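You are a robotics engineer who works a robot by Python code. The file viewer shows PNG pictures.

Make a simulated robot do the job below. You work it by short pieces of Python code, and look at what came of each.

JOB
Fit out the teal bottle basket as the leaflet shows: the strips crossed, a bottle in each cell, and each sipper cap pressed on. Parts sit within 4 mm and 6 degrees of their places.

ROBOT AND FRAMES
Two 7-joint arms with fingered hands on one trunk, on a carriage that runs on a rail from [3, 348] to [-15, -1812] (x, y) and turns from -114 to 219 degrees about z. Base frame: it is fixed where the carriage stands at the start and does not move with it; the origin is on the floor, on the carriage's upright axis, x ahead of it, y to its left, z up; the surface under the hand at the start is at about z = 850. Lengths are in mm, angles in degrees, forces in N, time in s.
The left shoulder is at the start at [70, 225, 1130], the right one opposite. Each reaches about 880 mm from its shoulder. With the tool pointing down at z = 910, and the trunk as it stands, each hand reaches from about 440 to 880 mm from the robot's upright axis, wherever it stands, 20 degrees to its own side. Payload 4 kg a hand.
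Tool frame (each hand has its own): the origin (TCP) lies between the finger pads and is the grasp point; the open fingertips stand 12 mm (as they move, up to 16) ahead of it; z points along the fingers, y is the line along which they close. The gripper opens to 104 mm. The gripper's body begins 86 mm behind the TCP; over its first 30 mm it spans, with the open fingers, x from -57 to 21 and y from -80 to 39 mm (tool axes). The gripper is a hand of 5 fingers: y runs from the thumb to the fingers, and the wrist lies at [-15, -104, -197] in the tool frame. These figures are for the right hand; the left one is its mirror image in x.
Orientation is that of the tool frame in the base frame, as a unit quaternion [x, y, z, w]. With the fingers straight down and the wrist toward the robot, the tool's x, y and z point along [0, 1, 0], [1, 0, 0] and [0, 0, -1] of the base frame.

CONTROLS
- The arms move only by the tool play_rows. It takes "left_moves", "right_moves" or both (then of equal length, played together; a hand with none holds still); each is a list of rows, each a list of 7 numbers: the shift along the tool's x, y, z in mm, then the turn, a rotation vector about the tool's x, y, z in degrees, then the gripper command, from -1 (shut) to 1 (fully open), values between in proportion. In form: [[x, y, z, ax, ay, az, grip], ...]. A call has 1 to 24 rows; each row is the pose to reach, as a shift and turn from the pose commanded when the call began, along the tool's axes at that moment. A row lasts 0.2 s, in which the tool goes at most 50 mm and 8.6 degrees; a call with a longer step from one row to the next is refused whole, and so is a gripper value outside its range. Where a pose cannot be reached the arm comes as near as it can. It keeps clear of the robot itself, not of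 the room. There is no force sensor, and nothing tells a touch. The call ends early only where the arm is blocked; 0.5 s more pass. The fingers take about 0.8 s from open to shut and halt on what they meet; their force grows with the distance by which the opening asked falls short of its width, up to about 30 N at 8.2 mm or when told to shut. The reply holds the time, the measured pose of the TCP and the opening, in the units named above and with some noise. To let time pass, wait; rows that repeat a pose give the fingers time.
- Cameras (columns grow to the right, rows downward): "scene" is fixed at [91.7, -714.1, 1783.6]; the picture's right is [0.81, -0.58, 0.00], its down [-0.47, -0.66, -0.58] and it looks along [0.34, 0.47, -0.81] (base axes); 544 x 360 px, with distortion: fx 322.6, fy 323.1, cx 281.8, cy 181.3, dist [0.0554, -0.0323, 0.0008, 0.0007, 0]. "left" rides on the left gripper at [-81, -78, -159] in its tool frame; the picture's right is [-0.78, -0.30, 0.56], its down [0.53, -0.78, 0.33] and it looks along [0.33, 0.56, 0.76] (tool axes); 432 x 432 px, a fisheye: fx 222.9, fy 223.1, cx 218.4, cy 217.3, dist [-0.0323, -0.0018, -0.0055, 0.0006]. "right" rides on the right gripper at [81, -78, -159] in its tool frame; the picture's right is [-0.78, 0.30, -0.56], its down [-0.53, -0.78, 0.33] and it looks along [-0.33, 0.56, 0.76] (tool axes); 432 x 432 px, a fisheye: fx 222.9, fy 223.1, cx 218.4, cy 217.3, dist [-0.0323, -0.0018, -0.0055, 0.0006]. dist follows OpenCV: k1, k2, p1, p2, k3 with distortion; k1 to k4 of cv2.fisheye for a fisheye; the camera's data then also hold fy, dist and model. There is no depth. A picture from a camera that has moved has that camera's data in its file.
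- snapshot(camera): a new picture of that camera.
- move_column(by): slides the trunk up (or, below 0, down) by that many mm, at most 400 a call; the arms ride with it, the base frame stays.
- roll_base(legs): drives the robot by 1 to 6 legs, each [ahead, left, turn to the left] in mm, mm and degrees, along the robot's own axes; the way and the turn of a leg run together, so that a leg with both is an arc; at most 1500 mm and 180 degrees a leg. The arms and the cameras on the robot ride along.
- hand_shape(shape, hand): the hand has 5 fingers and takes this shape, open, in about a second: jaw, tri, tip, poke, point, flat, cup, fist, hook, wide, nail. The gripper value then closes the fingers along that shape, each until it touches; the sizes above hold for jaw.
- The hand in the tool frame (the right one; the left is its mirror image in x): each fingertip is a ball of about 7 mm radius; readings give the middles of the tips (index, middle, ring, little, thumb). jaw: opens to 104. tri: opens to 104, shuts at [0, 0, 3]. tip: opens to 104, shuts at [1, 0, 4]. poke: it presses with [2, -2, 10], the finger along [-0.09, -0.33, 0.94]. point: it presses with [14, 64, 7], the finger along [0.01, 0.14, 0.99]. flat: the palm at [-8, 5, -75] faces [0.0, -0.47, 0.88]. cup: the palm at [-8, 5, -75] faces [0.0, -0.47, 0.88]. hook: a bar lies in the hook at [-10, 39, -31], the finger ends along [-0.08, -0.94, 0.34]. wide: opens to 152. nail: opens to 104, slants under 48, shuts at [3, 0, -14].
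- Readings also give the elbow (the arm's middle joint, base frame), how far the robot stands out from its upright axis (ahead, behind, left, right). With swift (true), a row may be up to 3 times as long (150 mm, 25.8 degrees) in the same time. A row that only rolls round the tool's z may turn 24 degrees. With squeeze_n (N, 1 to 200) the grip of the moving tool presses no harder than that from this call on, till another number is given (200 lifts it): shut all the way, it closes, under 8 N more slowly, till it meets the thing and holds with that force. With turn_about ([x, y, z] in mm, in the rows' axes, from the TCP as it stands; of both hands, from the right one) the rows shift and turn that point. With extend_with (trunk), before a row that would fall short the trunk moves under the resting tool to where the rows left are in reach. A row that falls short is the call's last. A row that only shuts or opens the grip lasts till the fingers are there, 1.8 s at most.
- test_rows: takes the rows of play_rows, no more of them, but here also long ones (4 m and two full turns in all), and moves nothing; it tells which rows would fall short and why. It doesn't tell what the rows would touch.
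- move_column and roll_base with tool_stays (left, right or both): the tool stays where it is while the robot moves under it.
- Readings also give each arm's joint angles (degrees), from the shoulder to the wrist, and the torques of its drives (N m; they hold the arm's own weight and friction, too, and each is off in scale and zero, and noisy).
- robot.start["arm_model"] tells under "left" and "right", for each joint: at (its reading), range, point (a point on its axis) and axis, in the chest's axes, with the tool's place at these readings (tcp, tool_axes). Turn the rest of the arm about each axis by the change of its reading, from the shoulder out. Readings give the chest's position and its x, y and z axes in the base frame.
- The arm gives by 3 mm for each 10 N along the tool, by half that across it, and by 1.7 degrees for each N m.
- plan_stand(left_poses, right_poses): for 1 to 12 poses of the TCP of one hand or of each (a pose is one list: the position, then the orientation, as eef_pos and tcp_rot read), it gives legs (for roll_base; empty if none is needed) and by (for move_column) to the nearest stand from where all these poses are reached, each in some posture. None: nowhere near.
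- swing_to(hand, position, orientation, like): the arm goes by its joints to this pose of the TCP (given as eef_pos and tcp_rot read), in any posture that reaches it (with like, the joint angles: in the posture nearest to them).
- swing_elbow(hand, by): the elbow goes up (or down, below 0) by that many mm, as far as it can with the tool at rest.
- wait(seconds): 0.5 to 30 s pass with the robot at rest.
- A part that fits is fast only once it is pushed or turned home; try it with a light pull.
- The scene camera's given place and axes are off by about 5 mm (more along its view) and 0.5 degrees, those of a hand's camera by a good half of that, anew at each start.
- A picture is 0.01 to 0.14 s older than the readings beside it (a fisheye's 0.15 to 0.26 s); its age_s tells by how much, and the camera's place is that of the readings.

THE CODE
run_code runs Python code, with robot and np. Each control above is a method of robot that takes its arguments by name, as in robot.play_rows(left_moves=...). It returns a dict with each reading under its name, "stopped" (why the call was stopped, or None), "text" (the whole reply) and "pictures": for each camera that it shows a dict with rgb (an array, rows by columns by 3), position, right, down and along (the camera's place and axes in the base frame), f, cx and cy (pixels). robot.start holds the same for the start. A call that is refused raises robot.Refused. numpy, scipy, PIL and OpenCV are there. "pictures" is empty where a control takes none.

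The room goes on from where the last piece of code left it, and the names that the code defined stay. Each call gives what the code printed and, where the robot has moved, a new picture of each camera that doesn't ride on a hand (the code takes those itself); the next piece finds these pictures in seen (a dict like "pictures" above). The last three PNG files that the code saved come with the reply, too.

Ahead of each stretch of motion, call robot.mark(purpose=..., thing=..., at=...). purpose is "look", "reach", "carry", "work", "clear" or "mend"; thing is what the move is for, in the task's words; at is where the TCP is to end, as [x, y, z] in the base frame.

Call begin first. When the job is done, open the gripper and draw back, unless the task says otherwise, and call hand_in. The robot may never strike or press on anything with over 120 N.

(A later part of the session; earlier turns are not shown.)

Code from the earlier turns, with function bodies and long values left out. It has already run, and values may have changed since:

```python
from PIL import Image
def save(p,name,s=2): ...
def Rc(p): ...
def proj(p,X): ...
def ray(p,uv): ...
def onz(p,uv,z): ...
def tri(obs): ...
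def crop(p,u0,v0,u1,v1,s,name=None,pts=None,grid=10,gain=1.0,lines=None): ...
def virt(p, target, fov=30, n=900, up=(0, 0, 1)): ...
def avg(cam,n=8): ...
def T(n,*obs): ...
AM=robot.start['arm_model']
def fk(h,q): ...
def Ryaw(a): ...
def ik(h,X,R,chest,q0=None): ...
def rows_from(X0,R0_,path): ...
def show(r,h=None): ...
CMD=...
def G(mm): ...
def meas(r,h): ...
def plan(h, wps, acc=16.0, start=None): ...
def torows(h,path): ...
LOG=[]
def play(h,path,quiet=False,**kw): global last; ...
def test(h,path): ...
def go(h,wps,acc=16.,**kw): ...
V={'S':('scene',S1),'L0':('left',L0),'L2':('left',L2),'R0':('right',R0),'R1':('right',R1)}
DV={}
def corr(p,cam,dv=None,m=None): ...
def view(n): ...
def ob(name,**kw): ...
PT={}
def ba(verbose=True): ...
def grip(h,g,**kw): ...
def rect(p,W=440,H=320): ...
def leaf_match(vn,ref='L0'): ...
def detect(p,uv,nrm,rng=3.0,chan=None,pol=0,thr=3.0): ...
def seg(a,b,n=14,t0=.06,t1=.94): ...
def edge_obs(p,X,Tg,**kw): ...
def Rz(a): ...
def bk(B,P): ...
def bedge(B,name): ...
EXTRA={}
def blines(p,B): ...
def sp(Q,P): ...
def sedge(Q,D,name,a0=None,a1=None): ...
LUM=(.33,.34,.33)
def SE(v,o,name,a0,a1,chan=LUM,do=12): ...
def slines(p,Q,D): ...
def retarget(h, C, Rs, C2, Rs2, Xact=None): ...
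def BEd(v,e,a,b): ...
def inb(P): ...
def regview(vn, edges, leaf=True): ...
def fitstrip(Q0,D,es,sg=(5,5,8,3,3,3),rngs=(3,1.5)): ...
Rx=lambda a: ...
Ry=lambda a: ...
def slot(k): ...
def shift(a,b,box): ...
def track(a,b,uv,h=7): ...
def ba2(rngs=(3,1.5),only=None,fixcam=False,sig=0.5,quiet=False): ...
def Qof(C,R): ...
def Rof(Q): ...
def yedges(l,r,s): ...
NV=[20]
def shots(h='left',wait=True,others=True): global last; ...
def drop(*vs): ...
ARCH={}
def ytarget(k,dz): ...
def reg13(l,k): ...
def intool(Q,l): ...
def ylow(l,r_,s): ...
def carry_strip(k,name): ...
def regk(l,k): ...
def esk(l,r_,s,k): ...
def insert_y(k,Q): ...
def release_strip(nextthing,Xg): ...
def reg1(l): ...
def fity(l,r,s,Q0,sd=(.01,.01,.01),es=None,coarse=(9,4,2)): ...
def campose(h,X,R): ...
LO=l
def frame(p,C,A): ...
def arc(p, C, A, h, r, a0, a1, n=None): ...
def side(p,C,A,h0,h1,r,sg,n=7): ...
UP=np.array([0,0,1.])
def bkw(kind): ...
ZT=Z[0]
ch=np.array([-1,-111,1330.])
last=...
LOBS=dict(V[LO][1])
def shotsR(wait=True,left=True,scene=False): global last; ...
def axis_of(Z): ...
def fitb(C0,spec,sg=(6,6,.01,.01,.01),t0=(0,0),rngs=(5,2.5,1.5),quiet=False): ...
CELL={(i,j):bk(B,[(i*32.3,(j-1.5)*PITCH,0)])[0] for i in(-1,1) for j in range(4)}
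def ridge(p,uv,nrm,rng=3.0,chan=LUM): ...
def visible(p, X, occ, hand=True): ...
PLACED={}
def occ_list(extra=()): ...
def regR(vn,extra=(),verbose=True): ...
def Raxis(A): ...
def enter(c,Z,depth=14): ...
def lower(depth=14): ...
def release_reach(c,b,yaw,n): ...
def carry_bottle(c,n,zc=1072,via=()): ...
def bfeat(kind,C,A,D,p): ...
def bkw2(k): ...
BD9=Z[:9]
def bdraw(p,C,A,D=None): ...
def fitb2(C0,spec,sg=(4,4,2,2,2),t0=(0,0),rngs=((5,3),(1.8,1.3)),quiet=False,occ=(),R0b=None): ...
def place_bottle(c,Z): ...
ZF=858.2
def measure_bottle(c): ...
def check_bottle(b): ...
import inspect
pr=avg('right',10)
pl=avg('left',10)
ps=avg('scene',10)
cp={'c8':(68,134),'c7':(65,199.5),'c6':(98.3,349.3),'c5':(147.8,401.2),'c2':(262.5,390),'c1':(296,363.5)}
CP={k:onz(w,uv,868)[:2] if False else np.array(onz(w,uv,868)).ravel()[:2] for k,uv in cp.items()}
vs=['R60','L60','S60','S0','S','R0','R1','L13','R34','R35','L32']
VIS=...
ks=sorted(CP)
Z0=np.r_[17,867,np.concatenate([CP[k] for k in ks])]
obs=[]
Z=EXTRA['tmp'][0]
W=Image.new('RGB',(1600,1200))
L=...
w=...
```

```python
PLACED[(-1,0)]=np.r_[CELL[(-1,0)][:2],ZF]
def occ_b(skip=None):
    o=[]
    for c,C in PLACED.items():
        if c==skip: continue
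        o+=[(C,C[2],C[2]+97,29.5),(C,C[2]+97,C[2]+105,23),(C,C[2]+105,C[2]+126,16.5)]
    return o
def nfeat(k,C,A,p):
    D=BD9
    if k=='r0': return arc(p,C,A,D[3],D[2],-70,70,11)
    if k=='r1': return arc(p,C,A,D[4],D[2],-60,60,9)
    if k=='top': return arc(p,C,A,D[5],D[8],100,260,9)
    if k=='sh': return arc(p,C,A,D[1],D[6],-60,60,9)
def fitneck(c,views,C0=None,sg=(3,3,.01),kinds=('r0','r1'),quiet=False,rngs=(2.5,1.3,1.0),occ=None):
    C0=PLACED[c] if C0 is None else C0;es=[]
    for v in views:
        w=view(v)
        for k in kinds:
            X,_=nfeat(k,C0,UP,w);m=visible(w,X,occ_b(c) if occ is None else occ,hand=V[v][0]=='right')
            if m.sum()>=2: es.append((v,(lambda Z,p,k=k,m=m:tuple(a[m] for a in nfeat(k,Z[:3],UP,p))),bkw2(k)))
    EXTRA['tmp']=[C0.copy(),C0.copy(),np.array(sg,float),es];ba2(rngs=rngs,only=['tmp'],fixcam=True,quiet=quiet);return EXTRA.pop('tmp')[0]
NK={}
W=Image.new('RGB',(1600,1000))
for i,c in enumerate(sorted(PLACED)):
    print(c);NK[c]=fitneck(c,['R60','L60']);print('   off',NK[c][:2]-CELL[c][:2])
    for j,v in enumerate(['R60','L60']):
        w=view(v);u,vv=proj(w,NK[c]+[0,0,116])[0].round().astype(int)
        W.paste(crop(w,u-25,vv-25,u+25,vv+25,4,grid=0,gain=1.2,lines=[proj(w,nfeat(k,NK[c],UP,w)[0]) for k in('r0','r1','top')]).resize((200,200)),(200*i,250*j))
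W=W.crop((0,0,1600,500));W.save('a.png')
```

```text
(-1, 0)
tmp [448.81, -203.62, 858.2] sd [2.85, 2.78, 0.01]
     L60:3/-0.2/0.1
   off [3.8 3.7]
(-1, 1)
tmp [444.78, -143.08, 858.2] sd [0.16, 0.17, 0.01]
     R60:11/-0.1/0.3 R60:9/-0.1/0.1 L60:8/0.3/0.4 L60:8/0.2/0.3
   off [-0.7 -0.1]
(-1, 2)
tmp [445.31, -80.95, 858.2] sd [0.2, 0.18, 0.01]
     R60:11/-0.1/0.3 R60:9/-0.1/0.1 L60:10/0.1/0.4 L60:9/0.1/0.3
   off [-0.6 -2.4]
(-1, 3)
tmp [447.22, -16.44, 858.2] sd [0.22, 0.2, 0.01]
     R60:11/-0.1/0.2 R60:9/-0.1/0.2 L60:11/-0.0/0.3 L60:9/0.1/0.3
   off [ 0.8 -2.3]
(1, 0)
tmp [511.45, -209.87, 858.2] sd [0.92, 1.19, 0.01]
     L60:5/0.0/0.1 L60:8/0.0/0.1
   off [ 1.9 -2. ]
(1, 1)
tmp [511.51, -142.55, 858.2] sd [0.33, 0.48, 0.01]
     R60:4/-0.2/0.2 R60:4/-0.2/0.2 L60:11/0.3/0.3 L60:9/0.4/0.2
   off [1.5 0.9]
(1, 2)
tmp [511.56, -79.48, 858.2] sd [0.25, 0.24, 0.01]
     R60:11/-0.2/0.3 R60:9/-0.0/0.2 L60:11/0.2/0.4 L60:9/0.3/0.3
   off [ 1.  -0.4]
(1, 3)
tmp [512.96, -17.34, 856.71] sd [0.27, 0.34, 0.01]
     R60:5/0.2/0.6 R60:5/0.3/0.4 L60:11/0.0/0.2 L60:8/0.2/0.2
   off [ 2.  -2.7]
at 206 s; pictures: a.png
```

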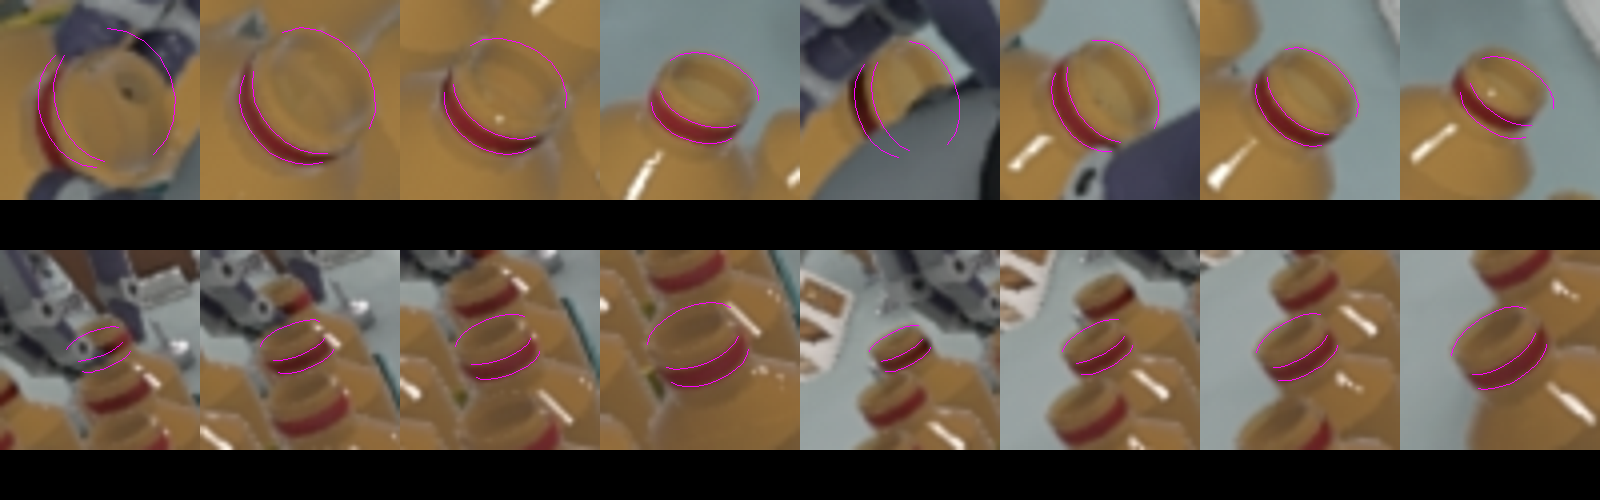

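```python
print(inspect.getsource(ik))
PLACED[(1,3)][2]=ZF
am=robot.start['arm_model']['right']
print([j['range'] for j in am['joints']] if 'joints' in am else am)
qn=np.array(last['right_joint angles'])
for k in sorted(CP):
    print(k,CP[k].round())
    for yaw in(0,10,20,30,42,55):
        out=[]
        for z in(864,900,1030):
            r=ik('right',np.r_[CP[k],z],Ryaw(yaw),ch,qn);out.append(r)
        print('   ',yaw,[(np.round(o[0]).astype(int).tolist(),)+tuple(np.round(x,1) for x in o[1:]) for o in out[:1]],[tuple(np.round(x,1) for x in o[1:]) for o in out[1:]])
```

```text
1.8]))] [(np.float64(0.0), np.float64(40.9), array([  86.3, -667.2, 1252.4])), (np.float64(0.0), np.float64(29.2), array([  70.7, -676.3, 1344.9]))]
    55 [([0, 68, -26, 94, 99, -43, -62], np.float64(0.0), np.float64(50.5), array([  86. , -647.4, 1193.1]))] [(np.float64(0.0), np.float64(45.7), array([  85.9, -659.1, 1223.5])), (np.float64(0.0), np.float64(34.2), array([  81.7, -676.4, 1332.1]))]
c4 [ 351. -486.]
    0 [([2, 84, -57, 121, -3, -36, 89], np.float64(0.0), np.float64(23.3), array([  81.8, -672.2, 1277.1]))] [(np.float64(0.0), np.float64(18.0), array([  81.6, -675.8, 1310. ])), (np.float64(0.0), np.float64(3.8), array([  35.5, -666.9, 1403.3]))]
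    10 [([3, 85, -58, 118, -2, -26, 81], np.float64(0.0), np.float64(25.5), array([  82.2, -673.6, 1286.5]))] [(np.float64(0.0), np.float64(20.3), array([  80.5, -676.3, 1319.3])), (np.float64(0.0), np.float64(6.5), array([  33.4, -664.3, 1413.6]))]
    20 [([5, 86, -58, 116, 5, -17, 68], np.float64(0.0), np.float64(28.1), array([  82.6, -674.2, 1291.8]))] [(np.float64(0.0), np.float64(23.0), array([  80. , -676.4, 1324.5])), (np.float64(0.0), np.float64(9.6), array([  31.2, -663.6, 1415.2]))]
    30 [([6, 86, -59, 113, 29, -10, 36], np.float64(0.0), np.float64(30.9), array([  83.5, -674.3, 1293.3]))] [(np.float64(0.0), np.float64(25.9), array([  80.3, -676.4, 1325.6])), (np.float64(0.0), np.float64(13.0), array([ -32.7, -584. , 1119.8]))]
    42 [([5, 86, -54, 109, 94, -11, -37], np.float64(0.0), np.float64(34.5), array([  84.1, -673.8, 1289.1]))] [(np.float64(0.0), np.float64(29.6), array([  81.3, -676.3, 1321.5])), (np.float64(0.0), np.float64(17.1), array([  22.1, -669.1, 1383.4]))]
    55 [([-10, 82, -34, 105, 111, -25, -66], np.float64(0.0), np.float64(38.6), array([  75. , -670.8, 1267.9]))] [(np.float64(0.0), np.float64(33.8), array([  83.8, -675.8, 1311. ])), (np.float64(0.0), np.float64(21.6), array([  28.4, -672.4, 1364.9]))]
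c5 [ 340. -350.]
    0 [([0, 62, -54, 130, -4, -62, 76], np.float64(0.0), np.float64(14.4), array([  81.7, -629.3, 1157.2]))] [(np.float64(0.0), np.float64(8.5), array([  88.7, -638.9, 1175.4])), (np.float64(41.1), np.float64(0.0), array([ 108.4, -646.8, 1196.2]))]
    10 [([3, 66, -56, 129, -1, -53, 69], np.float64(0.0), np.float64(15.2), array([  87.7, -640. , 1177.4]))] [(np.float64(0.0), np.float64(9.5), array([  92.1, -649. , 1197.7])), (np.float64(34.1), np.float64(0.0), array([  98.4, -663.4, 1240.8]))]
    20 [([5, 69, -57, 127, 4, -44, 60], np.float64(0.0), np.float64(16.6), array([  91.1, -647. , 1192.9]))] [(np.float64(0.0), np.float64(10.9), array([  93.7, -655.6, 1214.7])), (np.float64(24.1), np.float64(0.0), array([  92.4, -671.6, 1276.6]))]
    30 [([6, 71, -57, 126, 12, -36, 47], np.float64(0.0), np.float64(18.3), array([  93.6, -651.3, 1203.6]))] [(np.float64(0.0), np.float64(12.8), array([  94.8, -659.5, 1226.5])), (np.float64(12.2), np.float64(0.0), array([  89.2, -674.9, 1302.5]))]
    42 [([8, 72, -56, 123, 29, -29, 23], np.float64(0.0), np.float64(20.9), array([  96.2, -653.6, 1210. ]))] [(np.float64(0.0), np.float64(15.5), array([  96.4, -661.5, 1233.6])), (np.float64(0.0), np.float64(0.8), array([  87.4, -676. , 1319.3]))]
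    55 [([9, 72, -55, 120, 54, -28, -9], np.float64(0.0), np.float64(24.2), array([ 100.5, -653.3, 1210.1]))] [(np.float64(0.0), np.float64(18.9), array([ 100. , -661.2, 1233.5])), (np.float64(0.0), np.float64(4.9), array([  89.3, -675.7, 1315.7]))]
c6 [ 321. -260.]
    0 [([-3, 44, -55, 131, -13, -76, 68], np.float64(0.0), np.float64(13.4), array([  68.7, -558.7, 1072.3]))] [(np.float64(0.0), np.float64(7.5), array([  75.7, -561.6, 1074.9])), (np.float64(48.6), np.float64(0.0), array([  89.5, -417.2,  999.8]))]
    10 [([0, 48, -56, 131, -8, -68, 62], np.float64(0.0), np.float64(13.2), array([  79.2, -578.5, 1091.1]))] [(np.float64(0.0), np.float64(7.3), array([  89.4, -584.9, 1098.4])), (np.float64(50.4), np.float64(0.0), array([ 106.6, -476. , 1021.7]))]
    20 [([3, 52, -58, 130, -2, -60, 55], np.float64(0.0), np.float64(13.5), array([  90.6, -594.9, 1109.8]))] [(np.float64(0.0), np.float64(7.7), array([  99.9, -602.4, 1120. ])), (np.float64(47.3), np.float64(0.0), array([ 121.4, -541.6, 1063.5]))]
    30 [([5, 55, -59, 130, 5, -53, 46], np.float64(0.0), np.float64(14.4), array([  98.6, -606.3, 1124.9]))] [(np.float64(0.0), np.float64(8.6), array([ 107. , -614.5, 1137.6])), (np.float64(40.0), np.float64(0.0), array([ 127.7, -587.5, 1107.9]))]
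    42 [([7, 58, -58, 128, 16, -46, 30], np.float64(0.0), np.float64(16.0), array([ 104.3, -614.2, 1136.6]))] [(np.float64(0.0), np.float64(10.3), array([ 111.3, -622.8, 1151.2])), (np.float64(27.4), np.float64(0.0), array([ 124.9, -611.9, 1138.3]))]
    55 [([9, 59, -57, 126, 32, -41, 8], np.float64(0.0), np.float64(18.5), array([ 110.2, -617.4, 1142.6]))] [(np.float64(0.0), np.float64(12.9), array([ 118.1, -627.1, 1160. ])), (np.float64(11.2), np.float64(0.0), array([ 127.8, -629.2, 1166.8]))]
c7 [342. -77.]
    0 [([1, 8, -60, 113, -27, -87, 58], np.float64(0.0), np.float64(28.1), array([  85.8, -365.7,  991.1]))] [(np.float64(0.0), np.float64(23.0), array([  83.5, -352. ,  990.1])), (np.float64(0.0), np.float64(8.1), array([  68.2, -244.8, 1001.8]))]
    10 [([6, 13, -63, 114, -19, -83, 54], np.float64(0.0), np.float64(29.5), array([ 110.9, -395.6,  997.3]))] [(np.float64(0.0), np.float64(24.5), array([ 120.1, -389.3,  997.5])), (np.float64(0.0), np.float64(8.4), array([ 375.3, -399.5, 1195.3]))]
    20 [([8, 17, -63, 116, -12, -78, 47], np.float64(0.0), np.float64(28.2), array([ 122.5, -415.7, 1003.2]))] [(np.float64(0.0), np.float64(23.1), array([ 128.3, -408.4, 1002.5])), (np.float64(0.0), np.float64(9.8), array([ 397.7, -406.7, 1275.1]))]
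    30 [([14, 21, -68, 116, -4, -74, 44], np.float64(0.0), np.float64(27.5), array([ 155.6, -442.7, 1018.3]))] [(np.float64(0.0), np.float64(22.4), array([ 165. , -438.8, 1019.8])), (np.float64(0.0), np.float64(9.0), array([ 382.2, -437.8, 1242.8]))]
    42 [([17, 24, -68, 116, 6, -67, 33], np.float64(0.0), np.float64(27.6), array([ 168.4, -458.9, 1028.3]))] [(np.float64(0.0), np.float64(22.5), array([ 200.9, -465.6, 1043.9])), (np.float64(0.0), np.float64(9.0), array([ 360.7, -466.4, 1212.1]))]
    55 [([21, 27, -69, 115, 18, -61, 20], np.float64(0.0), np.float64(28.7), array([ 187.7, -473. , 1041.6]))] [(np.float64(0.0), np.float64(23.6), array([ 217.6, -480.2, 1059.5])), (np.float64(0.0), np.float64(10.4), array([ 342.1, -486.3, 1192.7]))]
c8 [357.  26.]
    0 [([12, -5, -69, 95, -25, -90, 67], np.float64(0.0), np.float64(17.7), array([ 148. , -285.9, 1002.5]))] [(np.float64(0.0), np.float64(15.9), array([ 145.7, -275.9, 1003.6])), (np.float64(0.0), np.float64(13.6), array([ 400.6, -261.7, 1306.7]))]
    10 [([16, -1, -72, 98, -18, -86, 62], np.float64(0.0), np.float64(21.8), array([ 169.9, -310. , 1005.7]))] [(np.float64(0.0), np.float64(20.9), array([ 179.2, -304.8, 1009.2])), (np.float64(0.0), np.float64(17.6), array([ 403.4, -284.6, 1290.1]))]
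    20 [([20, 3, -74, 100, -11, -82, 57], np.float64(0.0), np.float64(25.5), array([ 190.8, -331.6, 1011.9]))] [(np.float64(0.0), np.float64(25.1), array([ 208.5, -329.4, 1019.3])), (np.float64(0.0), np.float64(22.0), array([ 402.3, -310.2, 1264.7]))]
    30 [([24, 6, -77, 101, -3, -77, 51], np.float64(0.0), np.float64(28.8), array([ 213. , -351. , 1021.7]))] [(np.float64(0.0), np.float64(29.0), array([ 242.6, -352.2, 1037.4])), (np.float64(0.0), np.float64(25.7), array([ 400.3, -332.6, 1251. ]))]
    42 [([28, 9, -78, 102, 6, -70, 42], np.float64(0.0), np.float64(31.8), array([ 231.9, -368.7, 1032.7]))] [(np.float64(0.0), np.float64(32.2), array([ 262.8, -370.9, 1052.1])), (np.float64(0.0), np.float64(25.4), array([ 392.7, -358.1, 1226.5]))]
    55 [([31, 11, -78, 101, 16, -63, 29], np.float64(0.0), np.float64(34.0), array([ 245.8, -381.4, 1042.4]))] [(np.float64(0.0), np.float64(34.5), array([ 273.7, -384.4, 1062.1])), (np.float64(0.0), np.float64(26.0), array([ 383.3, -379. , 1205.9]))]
at 206 s; pictures: none, as the robot has not moved
```

```python
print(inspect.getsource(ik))
print([np.round(j['range']).tolist() for j in (am['joints'] if 'joints' in am else am)] if True else '')
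for k in ['c1','c2','c3','c4']:
    print(k,CP[k].round())
    for yaw in(-10,0,10,20,30):
        out=[ik('right',np.r_[CP[k],z],Ryaw(yaw),ch,qn) for z in(864,920)]
        print('   ',yaw,[(np.round(o[0]).astype(int).tolist(),round(float(o[1]),1),round(float(o[2]),1)) for o in out])
```

```text
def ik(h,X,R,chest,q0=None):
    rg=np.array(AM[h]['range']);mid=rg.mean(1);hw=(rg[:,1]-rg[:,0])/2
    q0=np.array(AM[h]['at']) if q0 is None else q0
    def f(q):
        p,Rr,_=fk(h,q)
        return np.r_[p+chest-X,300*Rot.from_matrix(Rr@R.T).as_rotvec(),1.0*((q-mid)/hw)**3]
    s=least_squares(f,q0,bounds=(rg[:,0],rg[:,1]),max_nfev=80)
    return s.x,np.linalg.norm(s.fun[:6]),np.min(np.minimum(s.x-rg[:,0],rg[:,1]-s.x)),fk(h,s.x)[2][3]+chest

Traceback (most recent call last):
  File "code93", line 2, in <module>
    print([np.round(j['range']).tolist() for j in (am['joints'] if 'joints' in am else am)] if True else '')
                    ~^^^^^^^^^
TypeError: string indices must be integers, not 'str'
at 206 s; pictures: none, as the robot has not moved
```

```python
print(AM['right']['range'])
for k in ['c1','c2','c3','c4']:
    print(k,CP[k].round())
    for yaw in(-10,0,10,20,30):
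        out=[ik('right',np.r_[CP[k],z],Ryaw(yaw),ch,qn) for z in(864,920)]
        print('   ',yaw,[(np.round(o[0]).astype(int).tolist(),round(float(o[1]),1),round(float(o[2]),1)) for o in out])
```

```text
[[-66.0, 170.0], [-23.0, 147.0], [-147.0, 147.0], [2.0, 144.0], [-164.0, 164.0], [-115.0, 115.0], [-172.0, 172.0]]
c1 [ 602. -475.]
    -10 [([32, 49, -49, 83, 31, -49, 46], 0.0, 61.5), ([39, 55, -55, 90, 36, -54, 49], 0.0, 54.2)]
    0 [([31, 50, -47, 81, 39, -44, 30], 0.0, 63.1), ([38, 55, -52, 88, 43, -49, 34], 0.0, 55.9)]
    10 [([31, 49, -45, 78, 51, -41, 11], 0.0, 65.7), ([36, 55, -49, 86, 53, -46, 16], 0.0, 58.4)]
    20 [([30, 48, -40, 75, 62, -43, -10], 0.0, 69.2), ([36, 54, -46, 82, 64, -46, -3], 0.0, 61.8)]
    30 [([30, 45, -35, 70, 71, -48, -30], 0.0, 67.4), ([35, 52, -41, 78, 73, -49, -22], 0.0, 65.6)]
c2 [ 505. -459.]
    -10 [([18, 59, -47, 103, 21, -52, 61], 0.0, 40.9), ([19, 63, -42, 110, 27, -58, 58], 0.0, 33.7)]
    0 [([18, 61, -47, 102, 28, -44, 48], 0.0, 42.3), ([20, 66, -44, 109, 34, -50, 48], 0.0, 35.2)]
    10 [([18, 62, -46, 100, 38, -38, 32], 0.0, 44.4), ([20, 67, -43, 107, 43, -44, 32], 0.0, 37.3)]
    20 [([19, 62, -45, 97, 52, -35, 12], 0.0, 47.2), ([18, 66, -40, 104, 55, -41, 13], 0.0, 40.1)]
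    30 [([17, 61, -41, 94, 67, -36, -11], 0.0, 50.5), ([13, 62, -29, 101, 66, -46, -10], 0.0, 43.4)]
c3 [ 421. -501.]
    -10 [([6, 74, -47, 113, 14, -43, 76], 0.0, 31.1), ([8, 82, -46, 120, 21, -46, 76], 0.0, 23.6)]
    0 [([8, 77, -50, 111, 18, -34, 67], 0.0, 33.0), ([11, 84, -49, 118, 25, -37, 66], 0.0, 25.6)]
    10 [([10, 78, -52, 109, 26, -26, 51], 0.0, 35.4), ([12, 85, -50, 116, 34, -28, 50], 0.0, 28.0)]
    20 [([11, 79, -52, 106, 45, -20, 26], 0.0, 38.2), ([13, 86, -50, 113, 51, -23, 26], 0.0, 31.0)]
    30 [([12, 78, -52, 103, 73, -19, -9], 0.0, 41.4), ([13, 85, -49, 110, 75, -21, -5], 0.0, 34.3)]
c4 [ 351. -486.]
    -10 [([0, 81, -55, 122, -2, -45, 95], 0.0, 21.5), ([7, 90, -58, 131, 4, -47, 95], 0.0, 13.4)]
    0 [([2, 84, -57, 121, -3, -36, 89], 0.0, 23.3), ([9, 92, -60, 129, 4, -37, 88], 0.0, 15.3)]
    10 [([3, 85, -58, 118, -2, -26, 81], 0.0, 25.5), ([10, 94, -60, 126, 5, -27, 79], 0.0, 17.7)]
    20 [([5, 86, -58, 116, 5, -17, 68], 0.0, 28.1), ([10, 95, -60, 124, 13, -18, 65], 0.0, 20.4)]
    30 [([6, 86, -59, 113, 29, -10, 36], 0.0, 30.9), ([9, 95, -58, 121, 39, -11, 32], 0.0, 23.4)]
at 206 s; pictures: none, as the robot has not moved
```

```python
for h,X,e,er,r in LOG[-12:]:
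    if h=='right': print(r['right_finger_gap'],[r['right_fingertips'][i] for i in(0,1,4)],'err',e.round(1),er.round(2).tolist())
def jsim(path,q=None):
    q=np.array(last['right_joint angles']) if q is None else q;mx=0;mg=99;er=0;m6=99
    for X,R,g in path:
        q2,e,m,_=ik('right',X,R,ch,q);mx=max(mx,np.abs(q2-q).max());mg=min(mg,m);er=max(er,e);q=q2;m6=min(m6,abs(q[5]))
    return 'rows %d max joint step %.0f margin %.0f err %.1f min|q6| %.0f q %s'%(len(path),mx,mg,er,m6,np.round(q).astype(int).tolist())
ZG=864.0;RCAP=17.1;HCAP=13.0;GO=G(46)
def reach_path(k,yaw,zup,via=(),start=None):
    X=(start or CMD['right'])[0];Xg=np.r_[CP[k],ZG]
    return plan('right',[dict(X=X+[0,0,14],v=16),dict(X=np.r_[X[:2],zup],v=30,b=16)]+list(via)+[dict(X=np.r_[Xg[:2],935],R=Ryaw(yaw),v=44,b=26),dict(X=Xg+[0,0,18],v=24),dict(X=Xg,v=10)],acc=12,start=start)
st=[CMD['right'][0],CMD['right'][1],GO]
via=[dict(X=np.array([458,-275,1018.]),R=Ryaw(36),v=44,b=30)]
path=reach_path('c2',20,1015,via,st)
print(jsim(path));print(np.array([p[0] for p in path]).round());print(test('right',path))
```

```text
46.2 [[7.8, 29.6, 4.3], [-8.3, 31.3, 3.6], [1.2, -31.0, 3.1]] err [-0.5  0.3 -0.6] [-0.11, 0.02, 0.2]
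51.0 [[9.0, 33.0, 3.7], [-7.8, 32.7, 4.1], [0.0, -33.6, 3.5]] err [0.3 0.1 0.7] [0.09, 0.08, 0.13]
21.6 [[9.4, 15.8, 4.1], [-9.2, 18.3, 3.6], [-0.1, -20.1, 3.2]] err [0.2 0.3 1.2] [0.16, -0.01, 0.13]
21.2 [[8.2, 16.1, 4.1], [-8.7, 17.3, 4.3], [-0.1, -20.1, 3.2]] err [-0.6  1.8  0.2] [-0.1, 0.05, -0.16]
21.2 [[8.2, 16.1, 4.1], [-8.7, 17.3, 4.3], [-1.3, -19.8, 3.4]] err [-0.9  0.4 -0.1] [-0.07, 0.1, -0.05]
21.2 [[8.2, 16.1, 4.1], [-8.7, 17.3, 4.3], [-1.3, -19.8, 3.4]] err [1.6 0.5 0.5] [0.03, 0.06, -0.05]
45.8 [[8.2, 30.1, 4.0], [-9.5, 29.7, 4.0], [-0.2, -31.1, 3.2]] err [ 0.1  1.4 -1.6] [-0.07, 0.1, -0.05]
50.8 [[9.1, 33.3, 3.5], [-8.9, 33.3, 3.5], [0.8, -33.4, 3.2]] err [1.  0.3 0.4] [-0.18, 0.15, 0.23]
20.0 [[7.4, 16.9, 4.2], [-9.4, 18.0, 4.5], [-0.5, -20.4, 3.5]] err [0.7 0.3 0.8] [-0.34, 0.13, 0.23]
20.2 [[8.8, 17.0, 4.6], [-9.4, 18.0, 4.5], [-0.5, -20.4, 3.5]] err [ 0.   1.2 -0.7] [-0.05, -0.1, 0.1]
19.9 [[8.8, 17.0, 4.6], [-9.4, 18.0, 4.5], [-0.5, -20.4, 3.5]] err [-0.5  0.9  1.4] [-0.1, 0.25, -0.01]
20.1 [[8.0, 17.1, 3.9], [-9.2, 16.6, 3.6], [0.0, -19.6, 2.8]] err [-0.7  0.8  1.7] [0.0, 0.2, -0.01]
rows 14 max joint step 6 margin 17 err 0.0 min|q6| 35 q [19, 62, -45, 97, 52, -35, 12]
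[[ 446. -208.  987.]
 [ 446. -209. 1006.]
 [ 451. -234. 1016.]
 [ 458. -273. 1015.]
 [ 467. -311. 1002.]
 [ 476. -348.  985.]
 [ 486. -385.  968.]
 [ 495. -421.  952.]
 [ 502. -448.  937.]
 [ 504. -458.  917.]
 [ 505. -459.  895.]
 [ 505. -459.  881.]
 [ 505. -459.  872.]
 [ 505. -459.  864.]]
every row is in reach
at 206 s; pictures: scene
```

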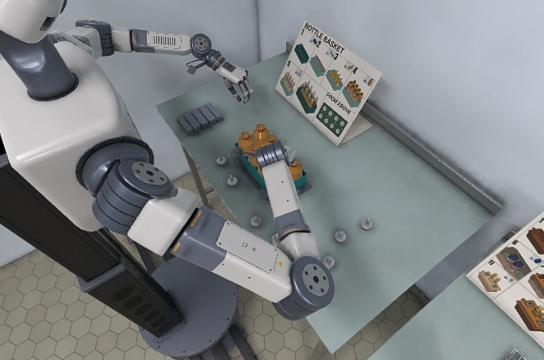

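```python
ZG=864.3
X,R,_=CMD['right']
robot.mark(purpose='clear',thing='eighth bottle',at=[float(X[0]),float(X[1]),1010])
play('right',[(X,R,GO)],quiet=True)
robot.mark(purpose='reach',thing='first sipper cap',at=np.r_[CP['c2'],ZG].tolist())
play('right',reach_path('c2',20,1015,via))
def cdraw(w,C,A):
    # C = centre of the top edge
    return [proj(w,arc(w,C,A,0,RCAP,0,360,40)[0]),proj(w,arc(w,C,A,-HCAP,RCAP,-90,90,20)[0]),proj(w,np.array([C+4*A,C+31*A]))]
r_,l,s=shotsR(wait=False,left=False)
w=view(r_);C=np.r_[CP['c2'],865]
W=Image.new('RGB',(1600,800));W.paste(crop(w,170,210,270,310,8,grid=10,gain=1.3),(0,0));W.paste(crop(w,170,210,270,310,8,grid=0,gain=1.3,lines=cdraw(w,C,UP)),(800,0));W.save('a.png')
print(last['right_fingertips'])
```

```text
right 14 rows t 211.3 at [ 504.4 -458.6  864.6] err [-0.2  0.3  0.3] rot [0.0, 0.0, 0.11] gap 45.5 q [32, 67, -65, 97, 50, -29, 21] 
[[9.5, 29.5, 4.7], [-9.5, 29.9, 4.6], [-24.7, -6.9, -55.8], [-36.1, -9.0, -61.7], [-0.1, -30.5, 3.3]]
at 211 s; pictures: scene, a.png
```

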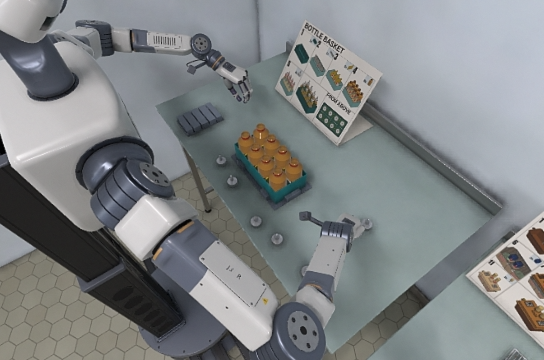

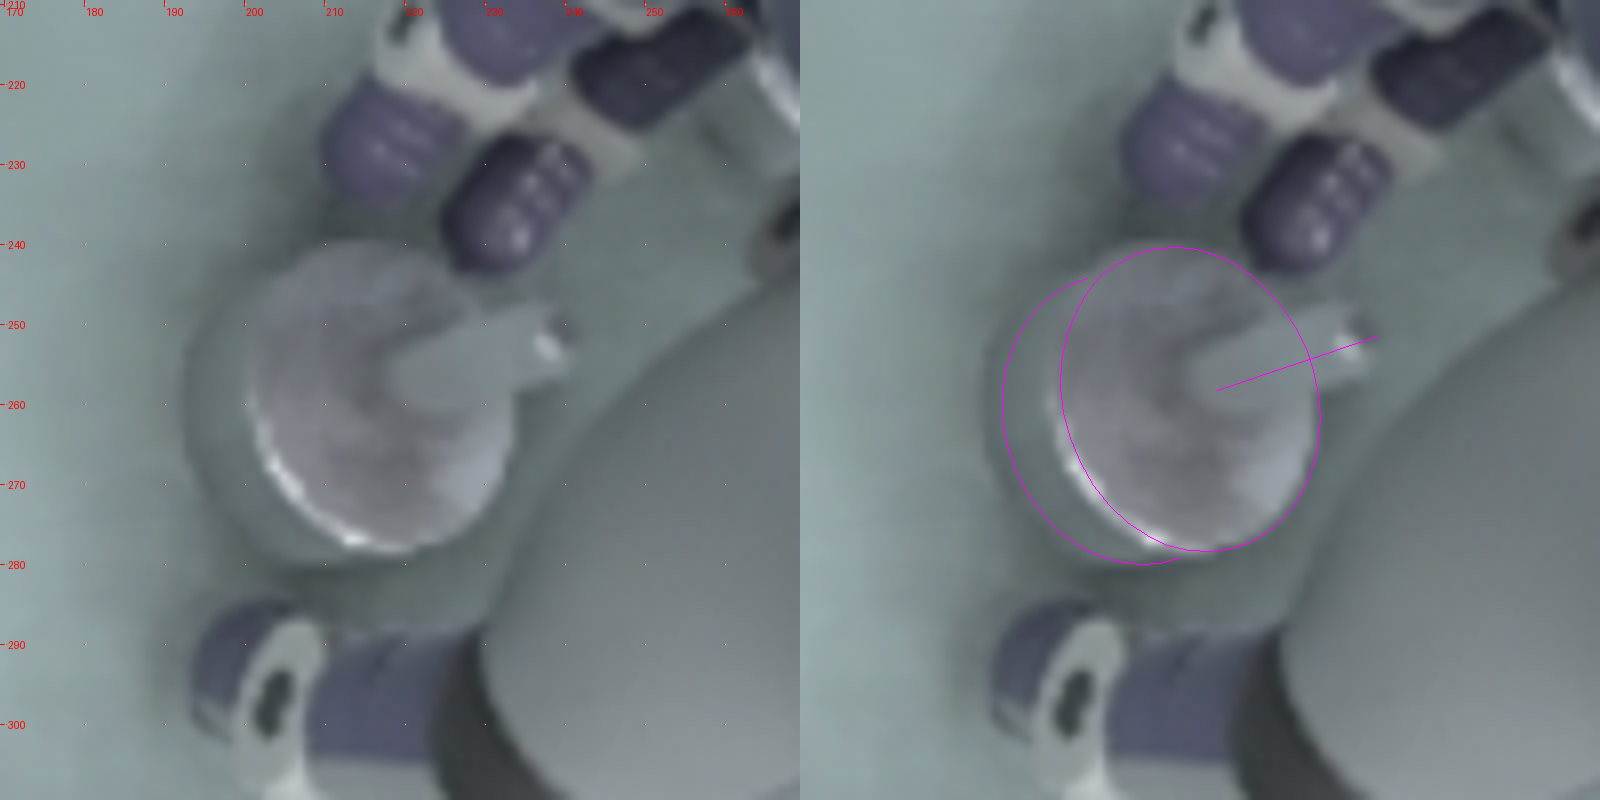

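```python
w0=view(r_)
r=grip('right',-1,squeeze_n=20);print(r['right_fingertips'])
r2,_,_=shotsR(wait=False,left=False);w=view(r2)
W=Image.new('RGB',(1600,800));W.paste(crop(w,170,210,270,310,8,grid=10,gain=1.3),(0,0));W.paste(crop(w,170,210,270,310,8,grid=0,gain=1.3,lines=cdraw(w,C,UP)),(800,0));W.save('a.png')
crop(w,0,0,432,432,3,'b.png',grid=0,gain=1.2)
```

```text
right 1 rows t 212.9 at [ 504.9 -458.5  864.7] err [0.3 0.4 0.4] rot [0.0, 0.0, 0.11] gap 27.8 q [32, 67, -65, 97, 50, -29, 21] 
[[8.9, 21.0, 3.9], [-8.0, 21.8, 4.6], [-24.6, -7.1, -60.4], [-36.1, -8.6, -66.6], [-0.6, -21.6, 2.6]]
at 213 s; pictures: scene, a.png, b.png
```

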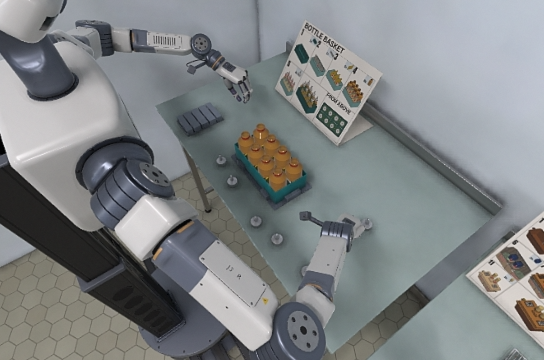

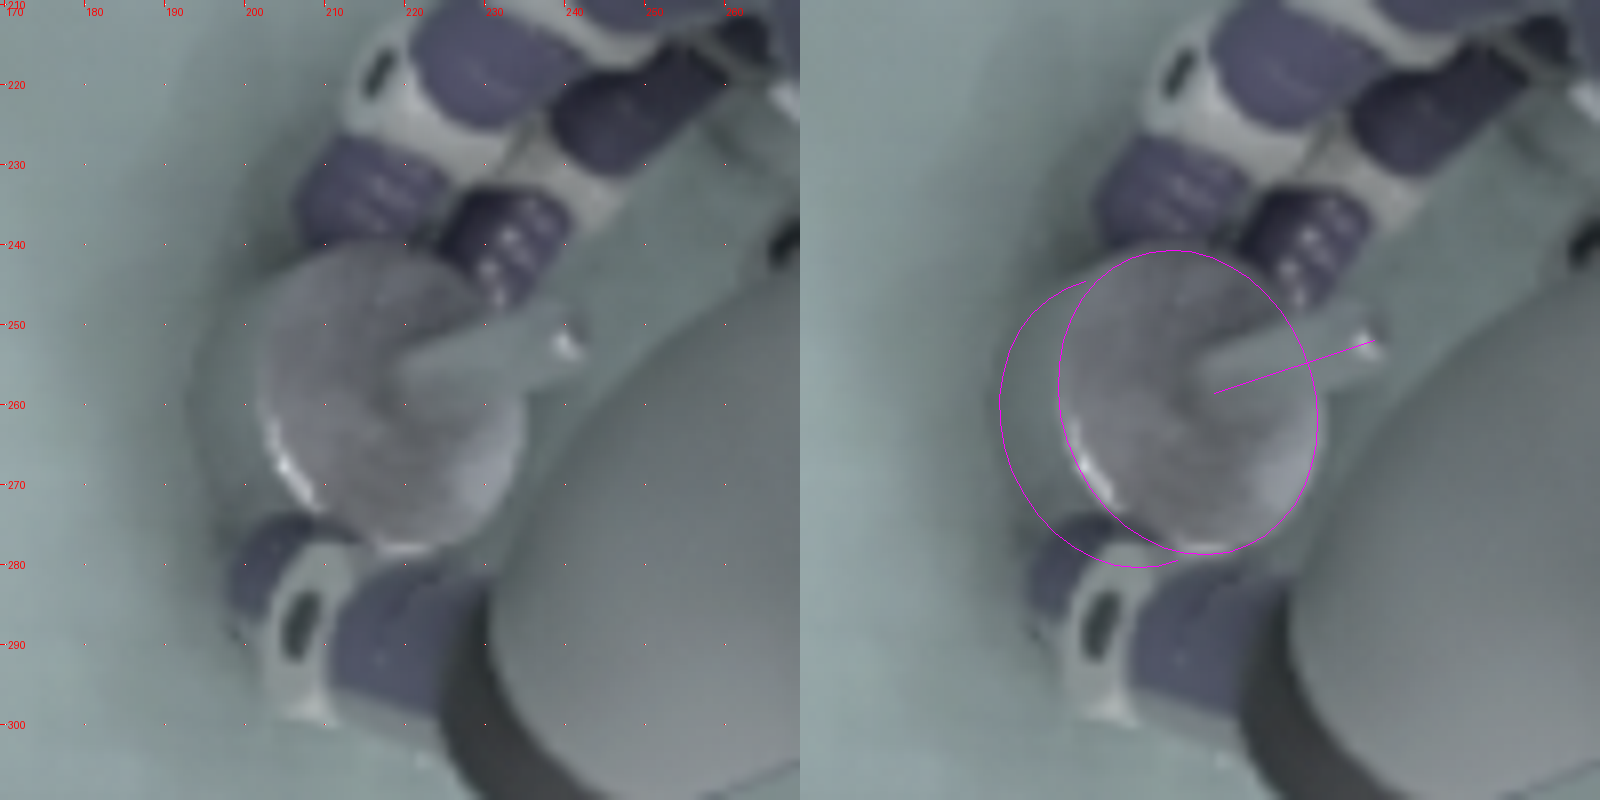

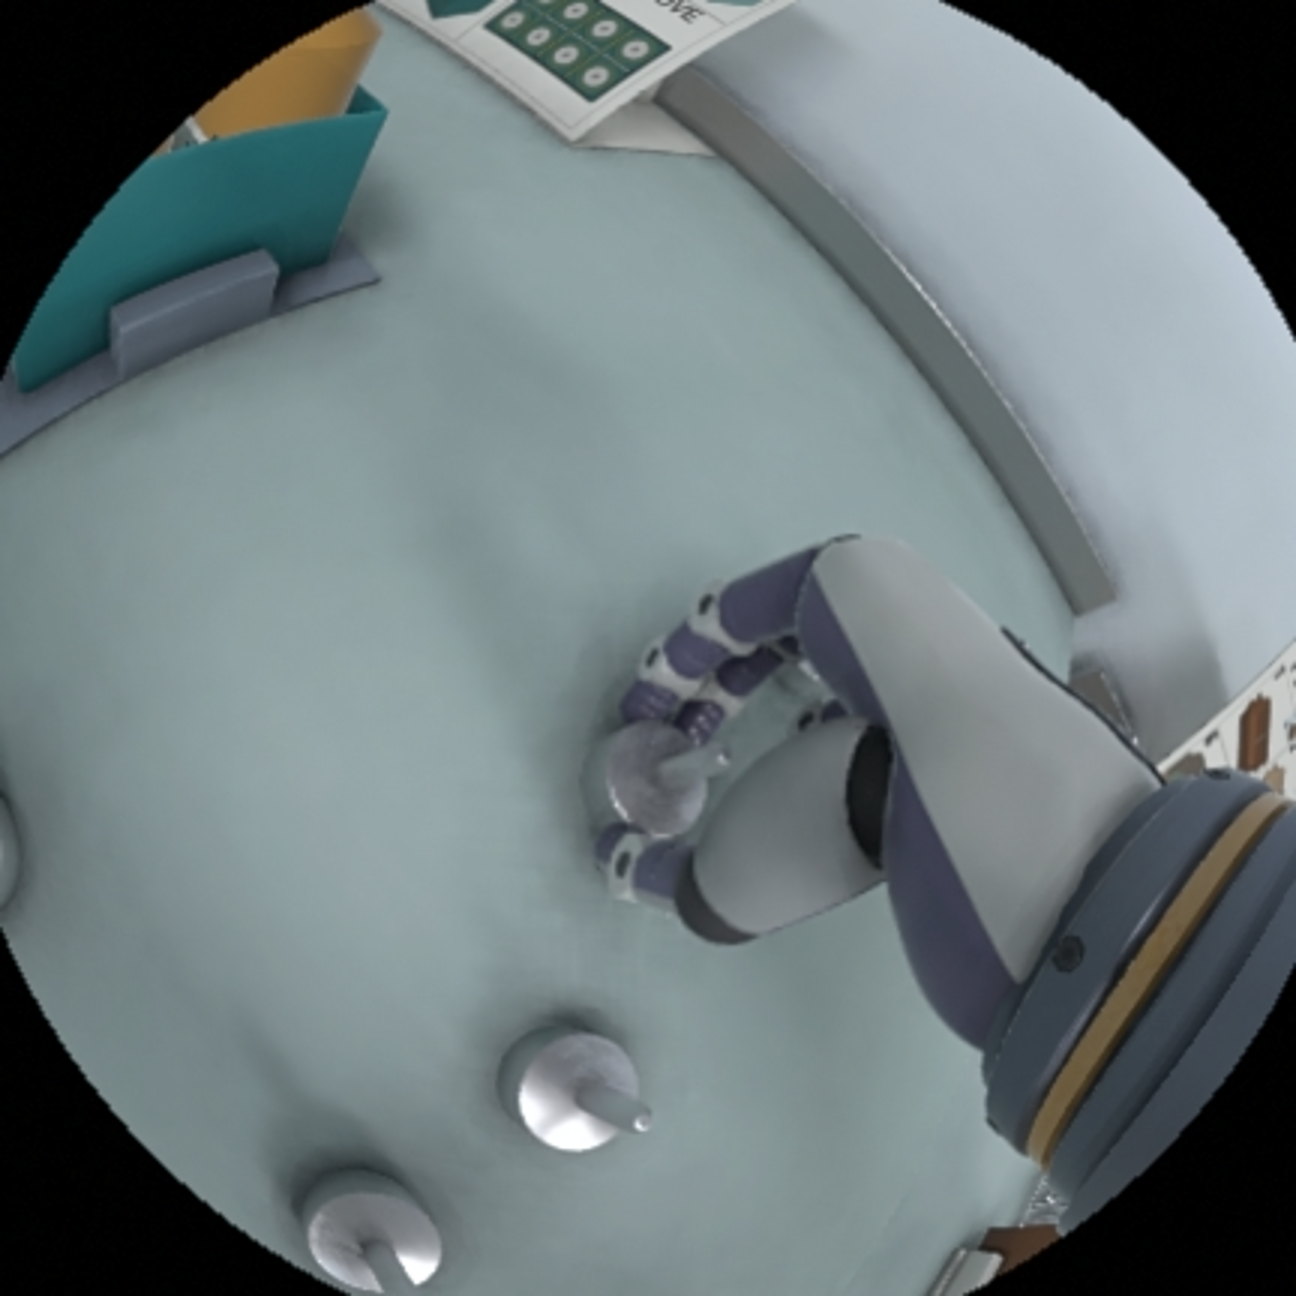

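```python
REFC=dict(view=r2,w=view(r2),tcp=meas(last,'right'))
drop(r_)
r3,l3,s3=shotsR(wait=False,left=True,scene=True)
for c in [(-1,0),(1,0),(1,3),(-1,1)]:
    Zn=fitneck(c,[l3,s3]+(['R60'] if c[1]>0 else []),kinds=('r0','r1'),sg=(2,2,.01));print(c,Zn[:2]-CELL[c][:2]);NK[c]=Zn
W=Image.new('RGB',(1600,800))
for i,v in enumerate([l3,s3]):
    w=view(v);u,vv=proj(w,np.array([478,-180,975.]))[0].round().astype(int)
    W.paste(crop(w,u-40,vv-40,u+40,vv+40,10,grid=0,gain=1.2,lines=[proj(w,nfeat(k,NK[c],UP,w)[0]) for k in('r0','r1','top') for c in NK]),(800*i,0))
W.save('a.png')
def carry_path(c,via=(),ztr=1018,hov=6.5,off=(0,0),start=None):
    X=(start or CMD['right'])[0];Xh=np.r_[NK[c][:2]+off,ZF+BD9[5]+hov+(ZG-ZT)]
    return plan('right',[dict(X=X+[0,0,14],v=14),dict(X=X+[0,0,60],v=32,b=24)]+list(via)+[dict(X=np.r_[Xh[:2],ztr],R=Ryaw(42),v=40,b=10),dict(X=Xh,v=12)],acc=10,start=start),Xh
path,Xh=carry_path((-1,0),[dict(X=np.array([463,-290,1018.]),R=Ryaw(36),v=44,b=35)])
print(jsim(path));print(np.array([p[0] for p in path]).round());print(test('right',path))
```

```text
tmp [446.59, -207.15, 858.2] sd [0.59, 0.73, 0.01]
     L63:4/0.2/0.1 L63:7/0.4/0.1 S63:2/-0.1/0.7 S63:9/0.3/0.3
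(-1, 0) [1.6 0.2]
tmp [511.74, -207.31, 858.2] sd [0.62, 0.77, 0.01]
     L63:5/0.2/0.1 L63:5/0.4/0.1 S63:2/-0.2/0.7 S63:9/0.2/0.3
(1, 0) [2.2 0.5]
tmp [510.88, -15.22, 858.2] sd [0.25, 0.24, 0.01]
     L63:11/0.1/0.4 L63:9/0.2/0.2 S63:9/-0.3/0.3 S63:8/0.4/0.2 R60:11/-0.2/0.3 R60:8/-0.2/0.2
(1, 3) [-0.1 -0.6]
tmp [444.72, -142.95, 858.2] sd [0.15, 0.17, 0.01]
     L63:6/0.1/0.3 L63:7/0.1/0.2 S63:11/-0.1/0.1 S63:9/0.6/0.1 R60:11/-0.1/0.2 R60:9/-0.1/0.1
(-1, 1) [-0.7  0. ]
rows 13 max joint step 16 margin 18 err 0.0 min|q6| 35 q [50, 50, -70, 125, 44, -62, 32]
[[ 505. -459.  876.]
 [ 505. -459.  891.]
 [ 504. -456.  916.]
 [ 498. -434.  938.]
 [ 490. -400.  957.]
 [ 481. -365.  977.]
 [ 473. -329.  996.]
 [ 464. -293. 1013.]
 [ 457. -259. 1018.]
 [ 451. -232. 1018.]
 [ 448. -213. 1018.]
 [ 447. -207. 1009.]
 [ 447. -207. 1001.]]
every row is in reach
at 213 s; pictures: scene, a.png
```

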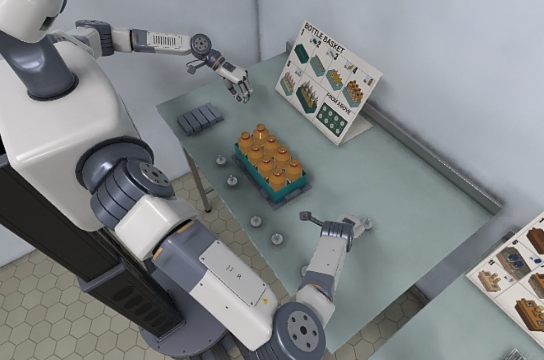

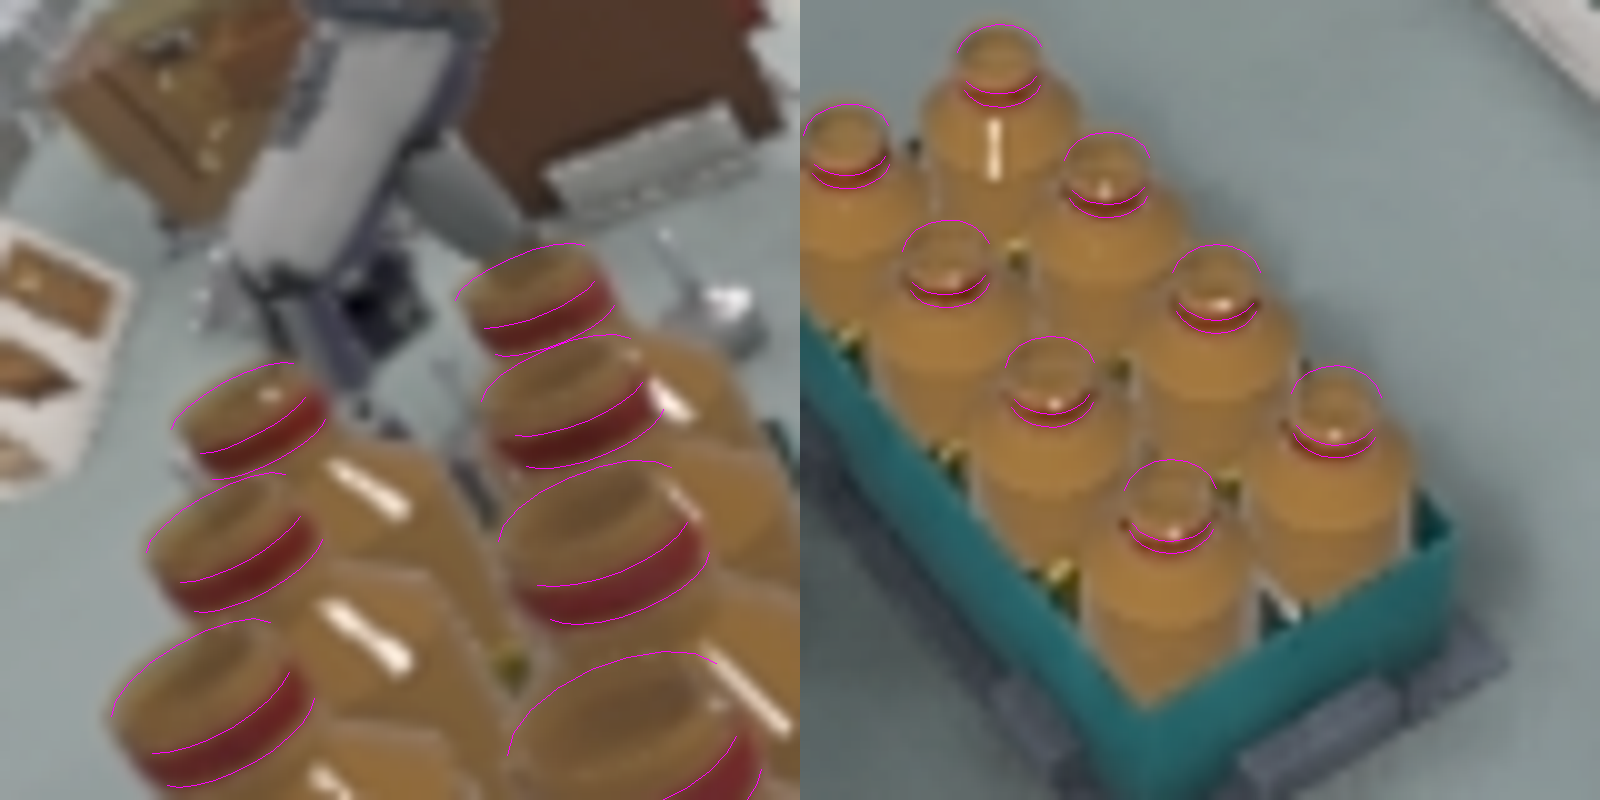

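```python
drop(r3,l3,s3)
NK[(-1,0)]=np.array([445.8,-207.3,ZF]);NK[(1,0)]=np.array([511.0,-207.5,ZF])
path,Xh=carry_path((-1,0),[dict(X=np.array([463,-290,1018.]),R=Ryaw(36),v=44,b=35)])
robot.mark(purpose='carry',thing='first sipper cap',at=[float(Xh[0]),float(Xh[1]),983.5])
r=play('right',path);print(r['right_fingertips'])
r_,l,s=shotsR(scene=True)
Xm,Rm=meas(last,'right');C=Xm+[0,0,0.5];c=(-1,0)
w=view(r_);wl=view(l);u,v=proj(wl,C)[0].astype(int)
W=Image.new('RGB',(1600,1600))
for j,on in enumerate([0,1]):
    W.paste(crop(w,170,210,270,310,8,grid=0 if on else 10,gain=1.3,lines=(cdraw(w,C,UP)+[proj(w,nfeat(k,NK[c],UP,w)[0]) for k in('r0','r1','sh')]) if on else None),(800*j,0))
    W.paste(crop(wl,u-25,v-25,u+25,v+25,16,grid=0 if on else 10,gain=1.3,lines=(cdraw(wl,C,UP)+[proj(wl,nfeat(k,NK[c],UP,wl)[0]) for k in('r0','r1','top')]) if on else None),(800*j,800))
W.save('a.png')
```

```text
right 13 rows t 215.9 at [ 445.5 -205.2 1001.5] err [-0.3  2.1  0.6] rot [-0.1, 0.05, 0.35] gap 28.0 q [46, 49, -66, 125, 44, -64, 30] 
[[8.9, 21.0, 3.9], [-9.4, 21.8, 4.3], [-25.2, -3.8, -66.2], [-36.3, -5.9, -71.6], [0.9, -21.9, 3.0]]
at 216 s; pictures: scene, a.png
```

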